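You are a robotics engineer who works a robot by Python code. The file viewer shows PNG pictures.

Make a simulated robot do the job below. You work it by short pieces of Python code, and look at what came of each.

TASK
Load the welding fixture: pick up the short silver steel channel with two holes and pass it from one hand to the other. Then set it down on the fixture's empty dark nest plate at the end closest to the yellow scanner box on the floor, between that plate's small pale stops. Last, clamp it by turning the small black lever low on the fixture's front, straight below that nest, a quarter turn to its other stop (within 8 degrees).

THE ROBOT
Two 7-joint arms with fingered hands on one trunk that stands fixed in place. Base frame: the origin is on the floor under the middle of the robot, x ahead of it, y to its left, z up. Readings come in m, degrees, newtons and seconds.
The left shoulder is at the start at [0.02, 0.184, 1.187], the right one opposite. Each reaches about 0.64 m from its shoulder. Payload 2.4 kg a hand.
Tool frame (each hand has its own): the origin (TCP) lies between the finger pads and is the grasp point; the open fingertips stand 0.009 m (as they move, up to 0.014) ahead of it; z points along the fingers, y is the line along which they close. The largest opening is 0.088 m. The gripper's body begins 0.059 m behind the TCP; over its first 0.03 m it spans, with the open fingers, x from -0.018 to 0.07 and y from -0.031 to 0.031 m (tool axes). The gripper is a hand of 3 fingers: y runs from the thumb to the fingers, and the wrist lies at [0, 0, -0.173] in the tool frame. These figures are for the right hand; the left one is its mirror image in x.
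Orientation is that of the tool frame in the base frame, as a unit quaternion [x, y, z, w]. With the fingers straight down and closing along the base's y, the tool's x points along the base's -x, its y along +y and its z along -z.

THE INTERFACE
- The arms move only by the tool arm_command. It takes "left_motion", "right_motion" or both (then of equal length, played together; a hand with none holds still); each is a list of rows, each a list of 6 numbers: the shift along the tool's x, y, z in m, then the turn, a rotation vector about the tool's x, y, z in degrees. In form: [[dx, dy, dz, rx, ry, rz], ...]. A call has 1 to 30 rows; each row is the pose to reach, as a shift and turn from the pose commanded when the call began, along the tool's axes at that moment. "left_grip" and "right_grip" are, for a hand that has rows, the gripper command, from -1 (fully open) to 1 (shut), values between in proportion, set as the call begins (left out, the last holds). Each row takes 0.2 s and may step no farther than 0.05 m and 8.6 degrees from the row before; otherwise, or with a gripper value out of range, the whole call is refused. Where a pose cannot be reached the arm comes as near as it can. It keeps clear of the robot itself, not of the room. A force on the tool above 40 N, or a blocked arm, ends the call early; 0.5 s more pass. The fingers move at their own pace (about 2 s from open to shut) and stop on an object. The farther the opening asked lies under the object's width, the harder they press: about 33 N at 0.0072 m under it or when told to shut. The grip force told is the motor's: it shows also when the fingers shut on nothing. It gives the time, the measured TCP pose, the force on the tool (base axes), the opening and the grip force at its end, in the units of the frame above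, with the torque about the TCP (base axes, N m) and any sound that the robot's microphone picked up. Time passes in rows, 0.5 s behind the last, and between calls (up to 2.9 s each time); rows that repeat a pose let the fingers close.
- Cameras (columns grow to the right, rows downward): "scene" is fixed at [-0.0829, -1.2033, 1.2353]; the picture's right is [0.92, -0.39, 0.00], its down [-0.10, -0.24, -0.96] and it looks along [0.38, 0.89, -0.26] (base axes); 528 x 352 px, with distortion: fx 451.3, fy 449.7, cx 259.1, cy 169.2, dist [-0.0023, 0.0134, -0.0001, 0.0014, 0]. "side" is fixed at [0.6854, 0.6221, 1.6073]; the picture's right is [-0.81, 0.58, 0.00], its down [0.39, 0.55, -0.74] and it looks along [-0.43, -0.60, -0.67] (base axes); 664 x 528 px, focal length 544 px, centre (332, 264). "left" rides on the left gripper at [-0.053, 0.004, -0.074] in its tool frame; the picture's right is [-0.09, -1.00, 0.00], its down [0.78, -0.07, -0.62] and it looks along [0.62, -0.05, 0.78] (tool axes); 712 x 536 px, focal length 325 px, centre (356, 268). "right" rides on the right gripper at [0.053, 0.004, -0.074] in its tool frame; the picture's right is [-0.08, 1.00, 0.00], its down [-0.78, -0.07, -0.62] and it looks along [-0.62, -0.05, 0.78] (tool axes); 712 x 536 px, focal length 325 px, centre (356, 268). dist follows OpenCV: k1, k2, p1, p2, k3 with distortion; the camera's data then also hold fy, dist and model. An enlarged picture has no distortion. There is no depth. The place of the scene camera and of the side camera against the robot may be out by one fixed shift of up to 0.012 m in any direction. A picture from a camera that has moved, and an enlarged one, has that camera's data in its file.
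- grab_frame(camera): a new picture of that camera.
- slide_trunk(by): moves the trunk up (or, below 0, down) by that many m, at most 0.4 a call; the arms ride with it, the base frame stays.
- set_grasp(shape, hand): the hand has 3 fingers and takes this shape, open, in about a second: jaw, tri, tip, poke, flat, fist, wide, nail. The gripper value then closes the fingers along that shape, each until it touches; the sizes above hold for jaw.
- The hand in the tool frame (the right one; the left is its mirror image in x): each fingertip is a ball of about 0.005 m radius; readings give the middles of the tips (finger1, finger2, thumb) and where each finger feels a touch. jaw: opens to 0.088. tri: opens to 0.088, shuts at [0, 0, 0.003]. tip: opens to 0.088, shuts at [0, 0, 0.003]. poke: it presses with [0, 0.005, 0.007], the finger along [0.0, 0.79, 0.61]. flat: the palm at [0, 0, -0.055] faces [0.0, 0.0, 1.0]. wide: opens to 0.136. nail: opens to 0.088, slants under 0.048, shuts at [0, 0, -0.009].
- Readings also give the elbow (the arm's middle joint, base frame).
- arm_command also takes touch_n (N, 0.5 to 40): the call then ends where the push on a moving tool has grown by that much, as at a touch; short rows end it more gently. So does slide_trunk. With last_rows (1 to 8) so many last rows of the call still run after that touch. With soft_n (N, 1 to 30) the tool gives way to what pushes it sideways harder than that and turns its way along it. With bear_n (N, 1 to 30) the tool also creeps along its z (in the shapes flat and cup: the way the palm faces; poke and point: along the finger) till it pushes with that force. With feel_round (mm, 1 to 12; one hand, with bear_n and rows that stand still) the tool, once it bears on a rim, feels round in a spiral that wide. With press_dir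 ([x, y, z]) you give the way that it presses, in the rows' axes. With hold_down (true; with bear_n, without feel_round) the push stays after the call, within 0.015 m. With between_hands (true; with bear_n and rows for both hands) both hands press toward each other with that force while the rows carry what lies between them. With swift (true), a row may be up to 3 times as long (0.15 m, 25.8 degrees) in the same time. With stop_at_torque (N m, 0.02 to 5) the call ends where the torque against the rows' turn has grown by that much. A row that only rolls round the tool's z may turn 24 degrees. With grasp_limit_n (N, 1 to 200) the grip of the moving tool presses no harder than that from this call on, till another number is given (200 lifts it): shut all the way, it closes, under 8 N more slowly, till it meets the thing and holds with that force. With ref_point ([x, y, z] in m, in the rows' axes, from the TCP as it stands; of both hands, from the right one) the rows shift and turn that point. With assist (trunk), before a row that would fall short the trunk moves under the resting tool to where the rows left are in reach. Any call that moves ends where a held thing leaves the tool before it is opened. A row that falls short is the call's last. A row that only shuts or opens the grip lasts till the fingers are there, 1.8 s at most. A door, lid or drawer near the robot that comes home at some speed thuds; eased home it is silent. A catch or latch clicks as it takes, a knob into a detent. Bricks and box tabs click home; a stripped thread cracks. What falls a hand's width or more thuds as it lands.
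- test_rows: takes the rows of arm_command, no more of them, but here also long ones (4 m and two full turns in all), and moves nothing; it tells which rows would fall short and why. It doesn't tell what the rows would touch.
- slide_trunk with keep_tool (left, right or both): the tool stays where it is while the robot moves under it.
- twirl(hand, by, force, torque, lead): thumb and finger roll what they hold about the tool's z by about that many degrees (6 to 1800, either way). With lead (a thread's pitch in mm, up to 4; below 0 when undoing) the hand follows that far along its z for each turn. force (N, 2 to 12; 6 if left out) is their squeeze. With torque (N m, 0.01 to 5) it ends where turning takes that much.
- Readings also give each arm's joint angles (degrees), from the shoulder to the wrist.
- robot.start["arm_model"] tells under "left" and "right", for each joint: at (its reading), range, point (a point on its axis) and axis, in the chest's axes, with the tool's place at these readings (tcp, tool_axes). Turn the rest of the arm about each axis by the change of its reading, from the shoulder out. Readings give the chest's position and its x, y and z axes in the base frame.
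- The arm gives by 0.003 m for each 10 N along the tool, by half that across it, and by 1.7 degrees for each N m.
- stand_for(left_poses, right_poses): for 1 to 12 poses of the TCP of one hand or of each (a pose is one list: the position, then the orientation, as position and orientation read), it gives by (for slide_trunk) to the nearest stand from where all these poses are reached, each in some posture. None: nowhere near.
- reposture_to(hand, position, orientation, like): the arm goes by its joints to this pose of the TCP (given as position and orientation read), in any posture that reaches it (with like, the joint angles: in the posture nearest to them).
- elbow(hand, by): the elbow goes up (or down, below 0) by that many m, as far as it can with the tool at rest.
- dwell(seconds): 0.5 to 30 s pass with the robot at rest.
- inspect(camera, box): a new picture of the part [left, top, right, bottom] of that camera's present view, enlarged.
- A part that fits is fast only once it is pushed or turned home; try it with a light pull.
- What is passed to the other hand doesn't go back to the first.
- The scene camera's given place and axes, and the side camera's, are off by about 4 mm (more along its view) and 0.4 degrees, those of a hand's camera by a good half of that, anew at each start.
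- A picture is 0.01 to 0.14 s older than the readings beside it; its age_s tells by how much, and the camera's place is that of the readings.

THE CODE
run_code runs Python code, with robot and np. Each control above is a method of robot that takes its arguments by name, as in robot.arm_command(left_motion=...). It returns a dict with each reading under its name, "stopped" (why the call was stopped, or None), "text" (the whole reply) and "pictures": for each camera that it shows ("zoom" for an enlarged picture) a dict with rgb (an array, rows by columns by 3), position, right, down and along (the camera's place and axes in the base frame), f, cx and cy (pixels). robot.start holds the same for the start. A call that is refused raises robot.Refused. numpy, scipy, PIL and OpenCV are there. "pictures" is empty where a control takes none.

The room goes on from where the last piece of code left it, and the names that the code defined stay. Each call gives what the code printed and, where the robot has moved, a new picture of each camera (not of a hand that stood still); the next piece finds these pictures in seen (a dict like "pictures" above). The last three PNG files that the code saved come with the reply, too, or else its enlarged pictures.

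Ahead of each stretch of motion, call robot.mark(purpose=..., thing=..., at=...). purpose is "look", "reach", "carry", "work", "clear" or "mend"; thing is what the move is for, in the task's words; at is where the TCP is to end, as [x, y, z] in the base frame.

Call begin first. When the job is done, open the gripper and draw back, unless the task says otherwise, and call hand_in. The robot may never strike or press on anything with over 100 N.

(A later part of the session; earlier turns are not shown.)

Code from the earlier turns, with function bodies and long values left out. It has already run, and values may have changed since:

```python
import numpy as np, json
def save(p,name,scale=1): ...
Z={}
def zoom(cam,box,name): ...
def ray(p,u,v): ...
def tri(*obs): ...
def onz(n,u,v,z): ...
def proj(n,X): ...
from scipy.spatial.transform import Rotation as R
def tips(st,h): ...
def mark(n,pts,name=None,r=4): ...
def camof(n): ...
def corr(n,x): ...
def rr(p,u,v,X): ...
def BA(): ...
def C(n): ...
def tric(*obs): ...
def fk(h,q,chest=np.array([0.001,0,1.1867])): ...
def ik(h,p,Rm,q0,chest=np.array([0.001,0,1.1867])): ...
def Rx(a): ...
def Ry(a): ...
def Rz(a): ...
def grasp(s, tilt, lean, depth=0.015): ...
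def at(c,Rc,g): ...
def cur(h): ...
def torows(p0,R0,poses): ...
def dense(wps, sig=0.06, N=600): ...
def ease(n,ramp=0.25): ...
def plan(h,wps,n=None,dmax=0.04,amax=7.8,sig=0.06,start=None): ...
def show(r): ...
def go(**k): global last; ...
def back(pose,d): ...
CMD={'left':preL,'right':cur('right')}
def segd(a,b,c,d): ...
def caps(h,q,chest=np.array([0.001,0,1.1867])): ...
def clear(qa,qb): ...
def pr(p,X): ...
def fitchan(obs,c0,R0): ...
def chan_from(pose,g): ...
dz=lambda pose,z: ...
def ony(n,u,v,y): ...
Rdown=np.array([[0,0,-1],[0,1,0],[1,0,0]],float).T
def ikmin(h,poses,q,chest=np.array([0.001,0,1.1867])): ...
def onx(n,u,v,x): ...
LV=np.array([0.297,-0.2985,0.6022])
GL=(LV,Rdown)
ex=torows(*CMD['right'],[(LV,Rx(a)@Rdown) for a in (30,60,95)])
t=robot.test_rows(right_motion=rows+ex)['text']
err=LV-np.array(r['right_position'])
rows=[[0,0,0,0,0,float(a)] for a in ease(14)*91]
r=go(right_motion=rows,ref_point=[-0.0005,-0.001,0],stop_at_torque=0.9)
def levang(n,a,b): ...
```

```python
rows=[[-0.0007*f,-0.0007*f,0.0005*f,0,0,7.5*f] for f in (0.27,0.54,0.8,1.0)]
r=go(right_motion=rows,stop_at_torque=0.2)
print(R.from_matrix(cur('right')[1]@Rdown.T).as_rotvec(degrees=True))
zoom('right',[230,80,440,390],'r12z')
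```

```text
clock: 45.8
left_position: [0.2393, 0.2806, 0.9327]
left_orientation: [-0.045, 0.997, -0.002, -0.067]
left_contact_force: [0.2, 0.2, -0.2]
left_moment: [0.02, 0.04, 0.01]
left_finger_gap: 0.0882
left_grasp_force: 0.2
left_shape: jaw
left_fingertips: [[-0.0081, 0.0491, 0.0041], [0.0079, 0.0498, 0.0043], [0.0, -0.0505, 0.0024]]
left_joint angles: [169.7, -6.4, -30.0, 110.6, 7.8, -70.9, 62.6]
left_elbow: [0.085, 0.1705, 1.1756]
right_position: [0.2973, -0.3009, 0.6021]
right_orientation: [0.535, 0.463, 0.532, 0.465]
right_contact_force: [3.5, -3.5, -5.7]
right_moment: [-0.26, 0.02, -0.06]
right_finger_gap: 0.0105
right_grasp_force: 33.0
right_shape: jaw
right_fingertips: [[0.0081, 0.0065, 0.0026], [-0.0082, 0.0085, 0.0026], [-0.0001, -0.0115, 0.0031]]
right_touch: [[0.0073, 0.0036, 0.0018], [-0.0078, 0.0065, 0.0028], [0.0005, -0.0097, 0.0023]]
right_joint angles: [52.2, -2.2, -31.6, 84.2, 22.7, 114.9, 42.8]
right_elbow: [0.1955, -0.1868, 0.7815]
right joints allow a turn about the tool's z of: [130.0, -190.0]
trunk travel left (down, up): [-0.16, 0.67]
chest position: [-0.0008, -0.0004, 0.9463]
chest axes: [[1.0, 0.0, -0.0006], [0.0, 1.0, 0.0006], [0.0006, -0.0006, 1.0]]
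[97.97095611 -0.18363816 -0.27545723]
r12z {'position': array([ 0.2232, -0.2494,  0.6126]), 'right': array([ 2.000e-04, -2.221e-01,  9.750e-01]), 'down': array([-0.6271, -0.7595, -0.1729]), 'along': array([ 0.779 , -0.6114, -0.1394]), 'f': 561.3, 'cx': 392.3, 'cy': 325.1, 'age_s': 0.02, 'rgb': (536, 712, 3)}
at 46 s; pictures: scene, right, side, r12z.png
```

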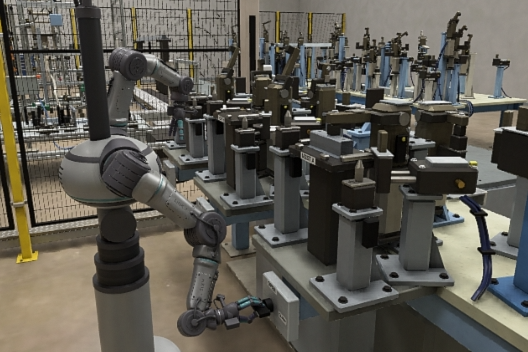

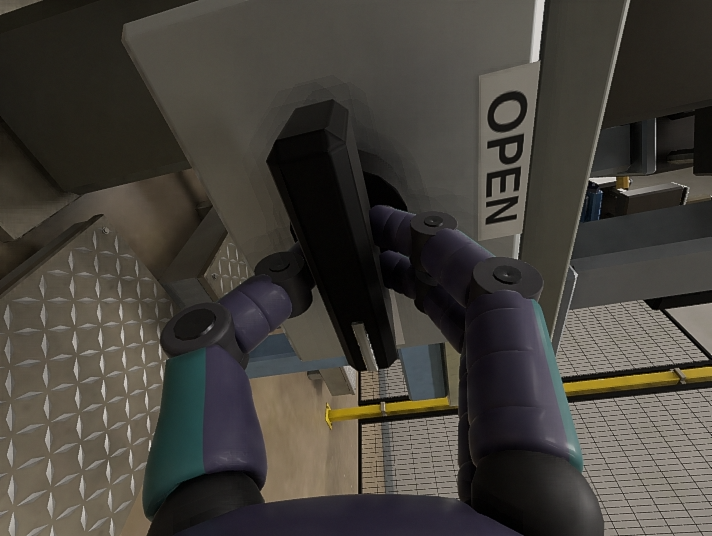

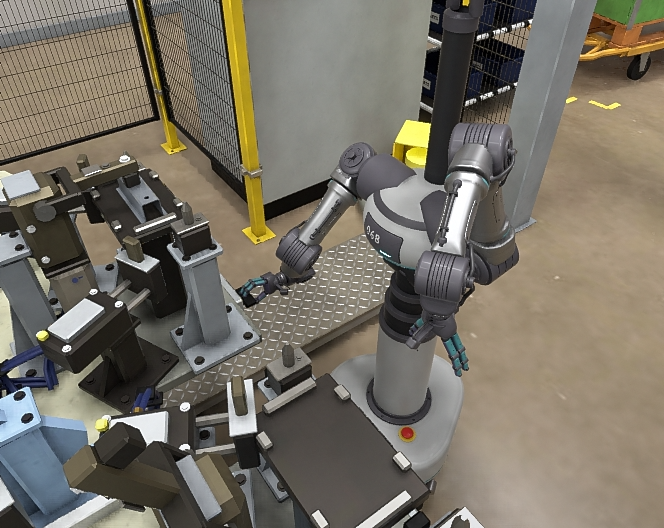

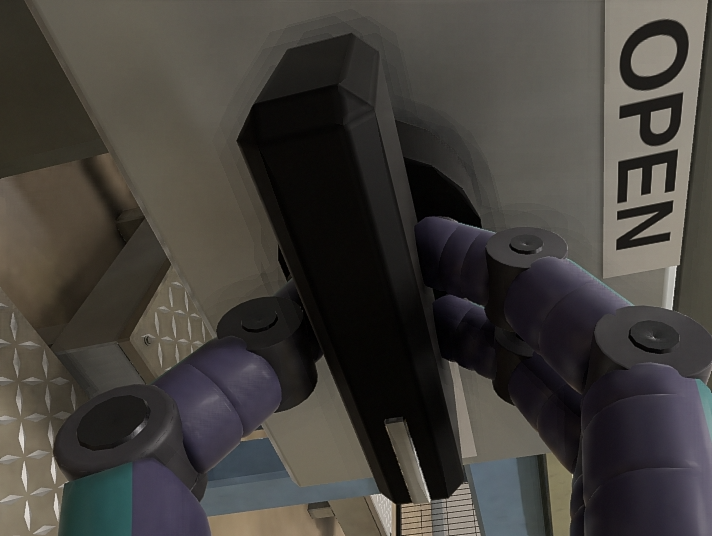

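```python
la=levang('r12z',(299,141),(421,502));print(la, levang('r11z',(309,133),(416,503)))
c0=cur('right')
w1=(c0[0]+[-0.035,0,0.003],Ry(6)@c0[1]);w2=(c0[0]+[-0.085,-0.005,0.02],Ry(22)@c0[1])
rows,poses=plan('right',[w1,w2],n=6,start=c0,sig=0.1)
t=robot.test_rows(right_motion=rows)['text'];print(t)
if abs(la[2]-90)<3.5 and t.startswith('every row'):
    robot.mark(purpose='clear',thing='small black lever',at=[float(x) for x in w2[0]])
    r=go(right_motion=[[0]*6],right_grip=-0.1)
    r=go(right_motion=rows,right_grip=-1)
    zoom('scene',[230,270,310,345],'s13z');zoom('side',[20,130,200,270],'d13z');zoom('scene',[285,90,405,185],'s13b')
```

```text
(array([ 0.284 , -0.2707,  0.5975]), array([ 0.284 , -0.339 ,  0.5976]), np.float64(89.9161116565564)) (array([ 0.284 , -0.2715,  0.5955]), array([ 0.284 , -0.3404,  0.6021]), np.float64(84.52827517464915))
every row is in reach
right fingertips at the last pose, as now bent (base frame): [[0.216, -0.298, 0.63], [0.217, -0.314, 0.63], [0.209, -0.303, 0.612]]
clock: 47.8
left_position: [0.2392, 0.2828, 0.9321]
left_orientation: [-0.044, 0.997, -0.002, -0.067]
left_contact_force: [-0.6, -0.6, -0.1]
left_mean force: [0.15, -0.01, 0.12]
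left_moment: [0.0, 0.02, 0.0]
left_finger_gap: 0.0882
left_grasp_force: 0.1
left_shape: jaw
left_fingertips: [[-0.0081, 0.0491, 0.0041], [0.0079, 0.0498, 0.0043], [0.0, -0.0505, 0.0024]]
left_joint angles: [169.7, -6.4, -30.0, 110.6, 7.8, -70.8, 62.6]
left_elbow: [0.085, 0.1705, 1.1756]
right_position: [0.297, -0.3008, 0.6022]
right_orientation: [0.535, 0.464, 0.532, 0.464]
right_contact_force: [0.1, -0.2, 0.4]
right_mean force: [0.39, -0.31, -1.52]
right_moment: [-0.02, -0.01, 0.01]
right_finger_gap: 0.0474
right_grasp_force: 0.0
right_shape: jaw
right_fingertips: [[0.0086, 0.0293, 0.0031], [-0.0083, 0.0293, 0.0041], [0.0003, -0.0314, 0.0025]]
right_joint angles: [52.2, -2.2, -31.6, 84.3, 22.5, 114.8, 42.8]
right_elbow: [0.1945, -0.1884, 0.7815]
right joints allow a turn about the tool's z of: [130.0, -200.0]
trunk travel left (down, up): [-0.159, 0.671]
chest position: [0.0003, 0.0002, 0.9453]
chest axes: [[1.0, 0.0, -0.0002], [0.0, 1.0, 0.0], [0.0002, 0.0, 1.0]]
clock: 49.5
left_position: [0.2392, 0.2829, 0.9322]
left_orientation: [-0.044, 0.997, -0.002, -0.067]
left_contact_force: [-0.1, -0.1, 0.7]
left_moment: [-0.04, 0.01, 0.01]
left_finger_gap: 0.0882
left_grasp_force: 0.1
left_shape: jaw
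left_fingertips: [[-0.0081, 0.0491, 0.0041], [0.0079, 0.0498, 0.0043], [0.0, -0.0505, 0.0024]]
left_joint angles: [169.8, -6.4, -30.0, 110.5, 7.8, -70.9, 62.6]
left_elbow: [0.085, 0.1705, 1.1756]
right_position: [0.2122, -0.3033, 0.6228]
right_orientation: [0.629, 0.541, 0.424, 0.363]
right_contact_force: [0.0, 0.2, -0.7]
right_moment: [0.03, 0.02, 0.0]
right_finger_gap: 0.0879
right_grasp_force: 0.1
right_shape: jaw
right_fingertips: [[0.0085, 0.0504, 0.0043], [-0.008, 0.0491, 0.0038], [-0.0001, -0.0499, 0.0028]]
right_joint angles: [41.3, -19.3, -51.4, 117.1, 36.3, 115.5, 71.8]
right_elbow: [0.1619, -0.125, 0.7603]
right joints allow a turn about the tool's z of: [100.0, -10.0]
trunk travel left (down, up): [-0.159, 0.671]
chest position: [0.0003, 0.0002, 0.9449]
chest axes: [[1.0, 0.0, -0.0002], [0.0, 1.0, 0.0], [0.0002, 0.0, 1.0]]
s13z {'position': array([-0.0829, -1.2033,  1.2353]), 'right': array([ 0.9201, -0.3917,  0.    ]), 'down': array([-0.103 , -0.242 , -0.9648]), 'along': array([ 0.3779,  0.8877, -0.263 ]), 'f': 2121.9, 'cx': 213.0, 'cy': -475.7, 'age_s': 0.036, 'rgb': (354, 528, 3)}
d13z {'position': array([0.6854, 0.6221, 1.6073]), 'right': array([-0.8135,  0.5816,  0.    ]), 'down': array([ 0.3912,  0.5471, -0.74  ]), 'along': array([-0.4304, -0.602 , -0.6726]), 'f': 2005.0, 'cx': 1150.9, 'cy': 500.1, 'age_s': 0.053, 'rgb': (528, 664, 3)}
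s13b {'position': array([-0.0829, -1.2033,  1.2353]), 'right': array([ 0.9201, -0.3917,  0.    ]), 'down': array([-0.103 , -0.242 , -0.9648]), 'along': array([ 0.3779,  0.8877, -0.263 ]), 'f': 1677.4, 'cx': -54.8, 'cy': 295.1, 'age_s': 0.036, 'rgb': (354, 528, 3)}
at 49 s; pictures: scene, right, side, s13z.png, d13z.png, s13b.png
```

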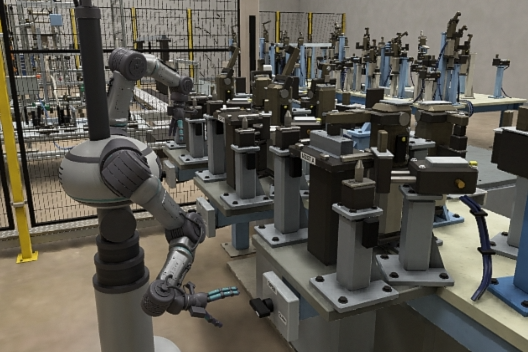

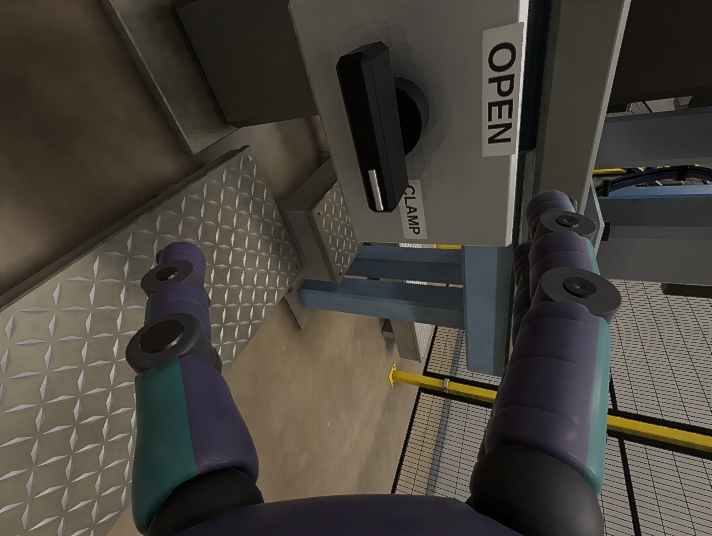

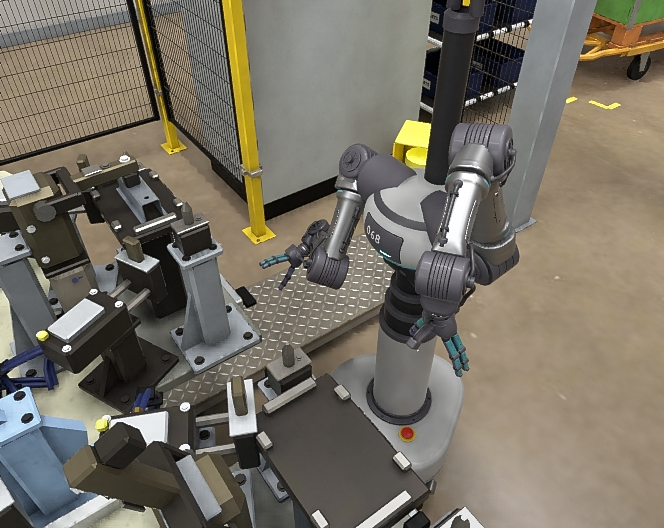

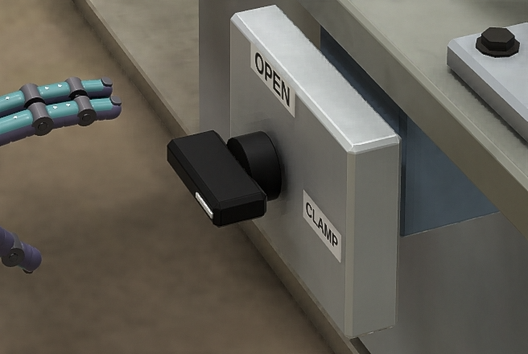

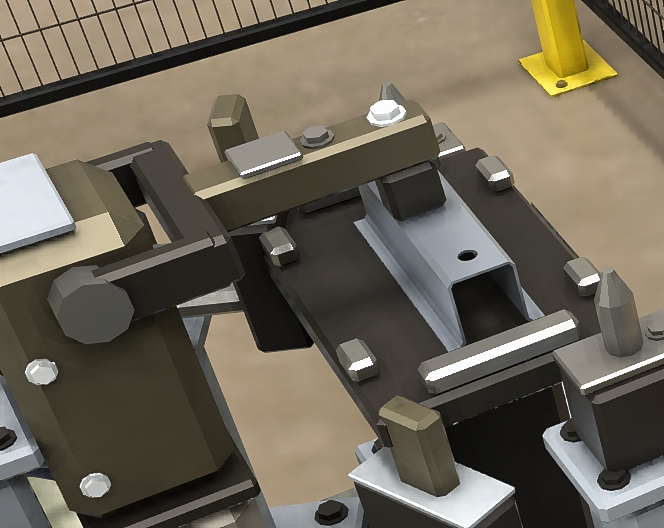

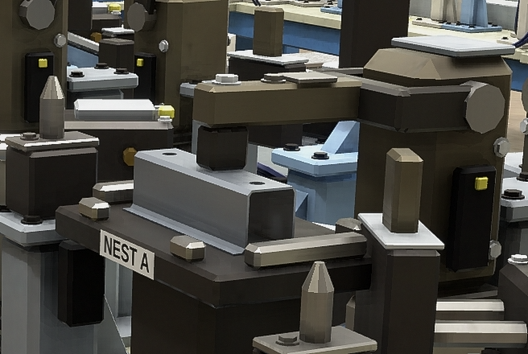

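```python
Z['r13']=dict(seen['right'],cam='right')
print(levang('r13',(347,62),(380,210)))
print(levang('s13z',(168,151),(213,217)))
print('channel',tric(('d13z',467,255),('s13b',169,154)))
```

```text
(array([ 0.284 , -0.2683,  0.5978]), array([ 0.284 , -0.335 ,  0.5983]), np.float64(89.57050445032311))
(array([ 0.284 , -0.2668,  0.6036]), array([ 0.284 , -0.3288,  0.6012]), np.float64(92.21679434074026))
channel (array([ 0.4841, -0.2425,  1.0208]), [0.3, 0.3])
at 49 s; pictures: none, as the robot has not moved
```

Request:
hand_in()

```text
Handed in.
```

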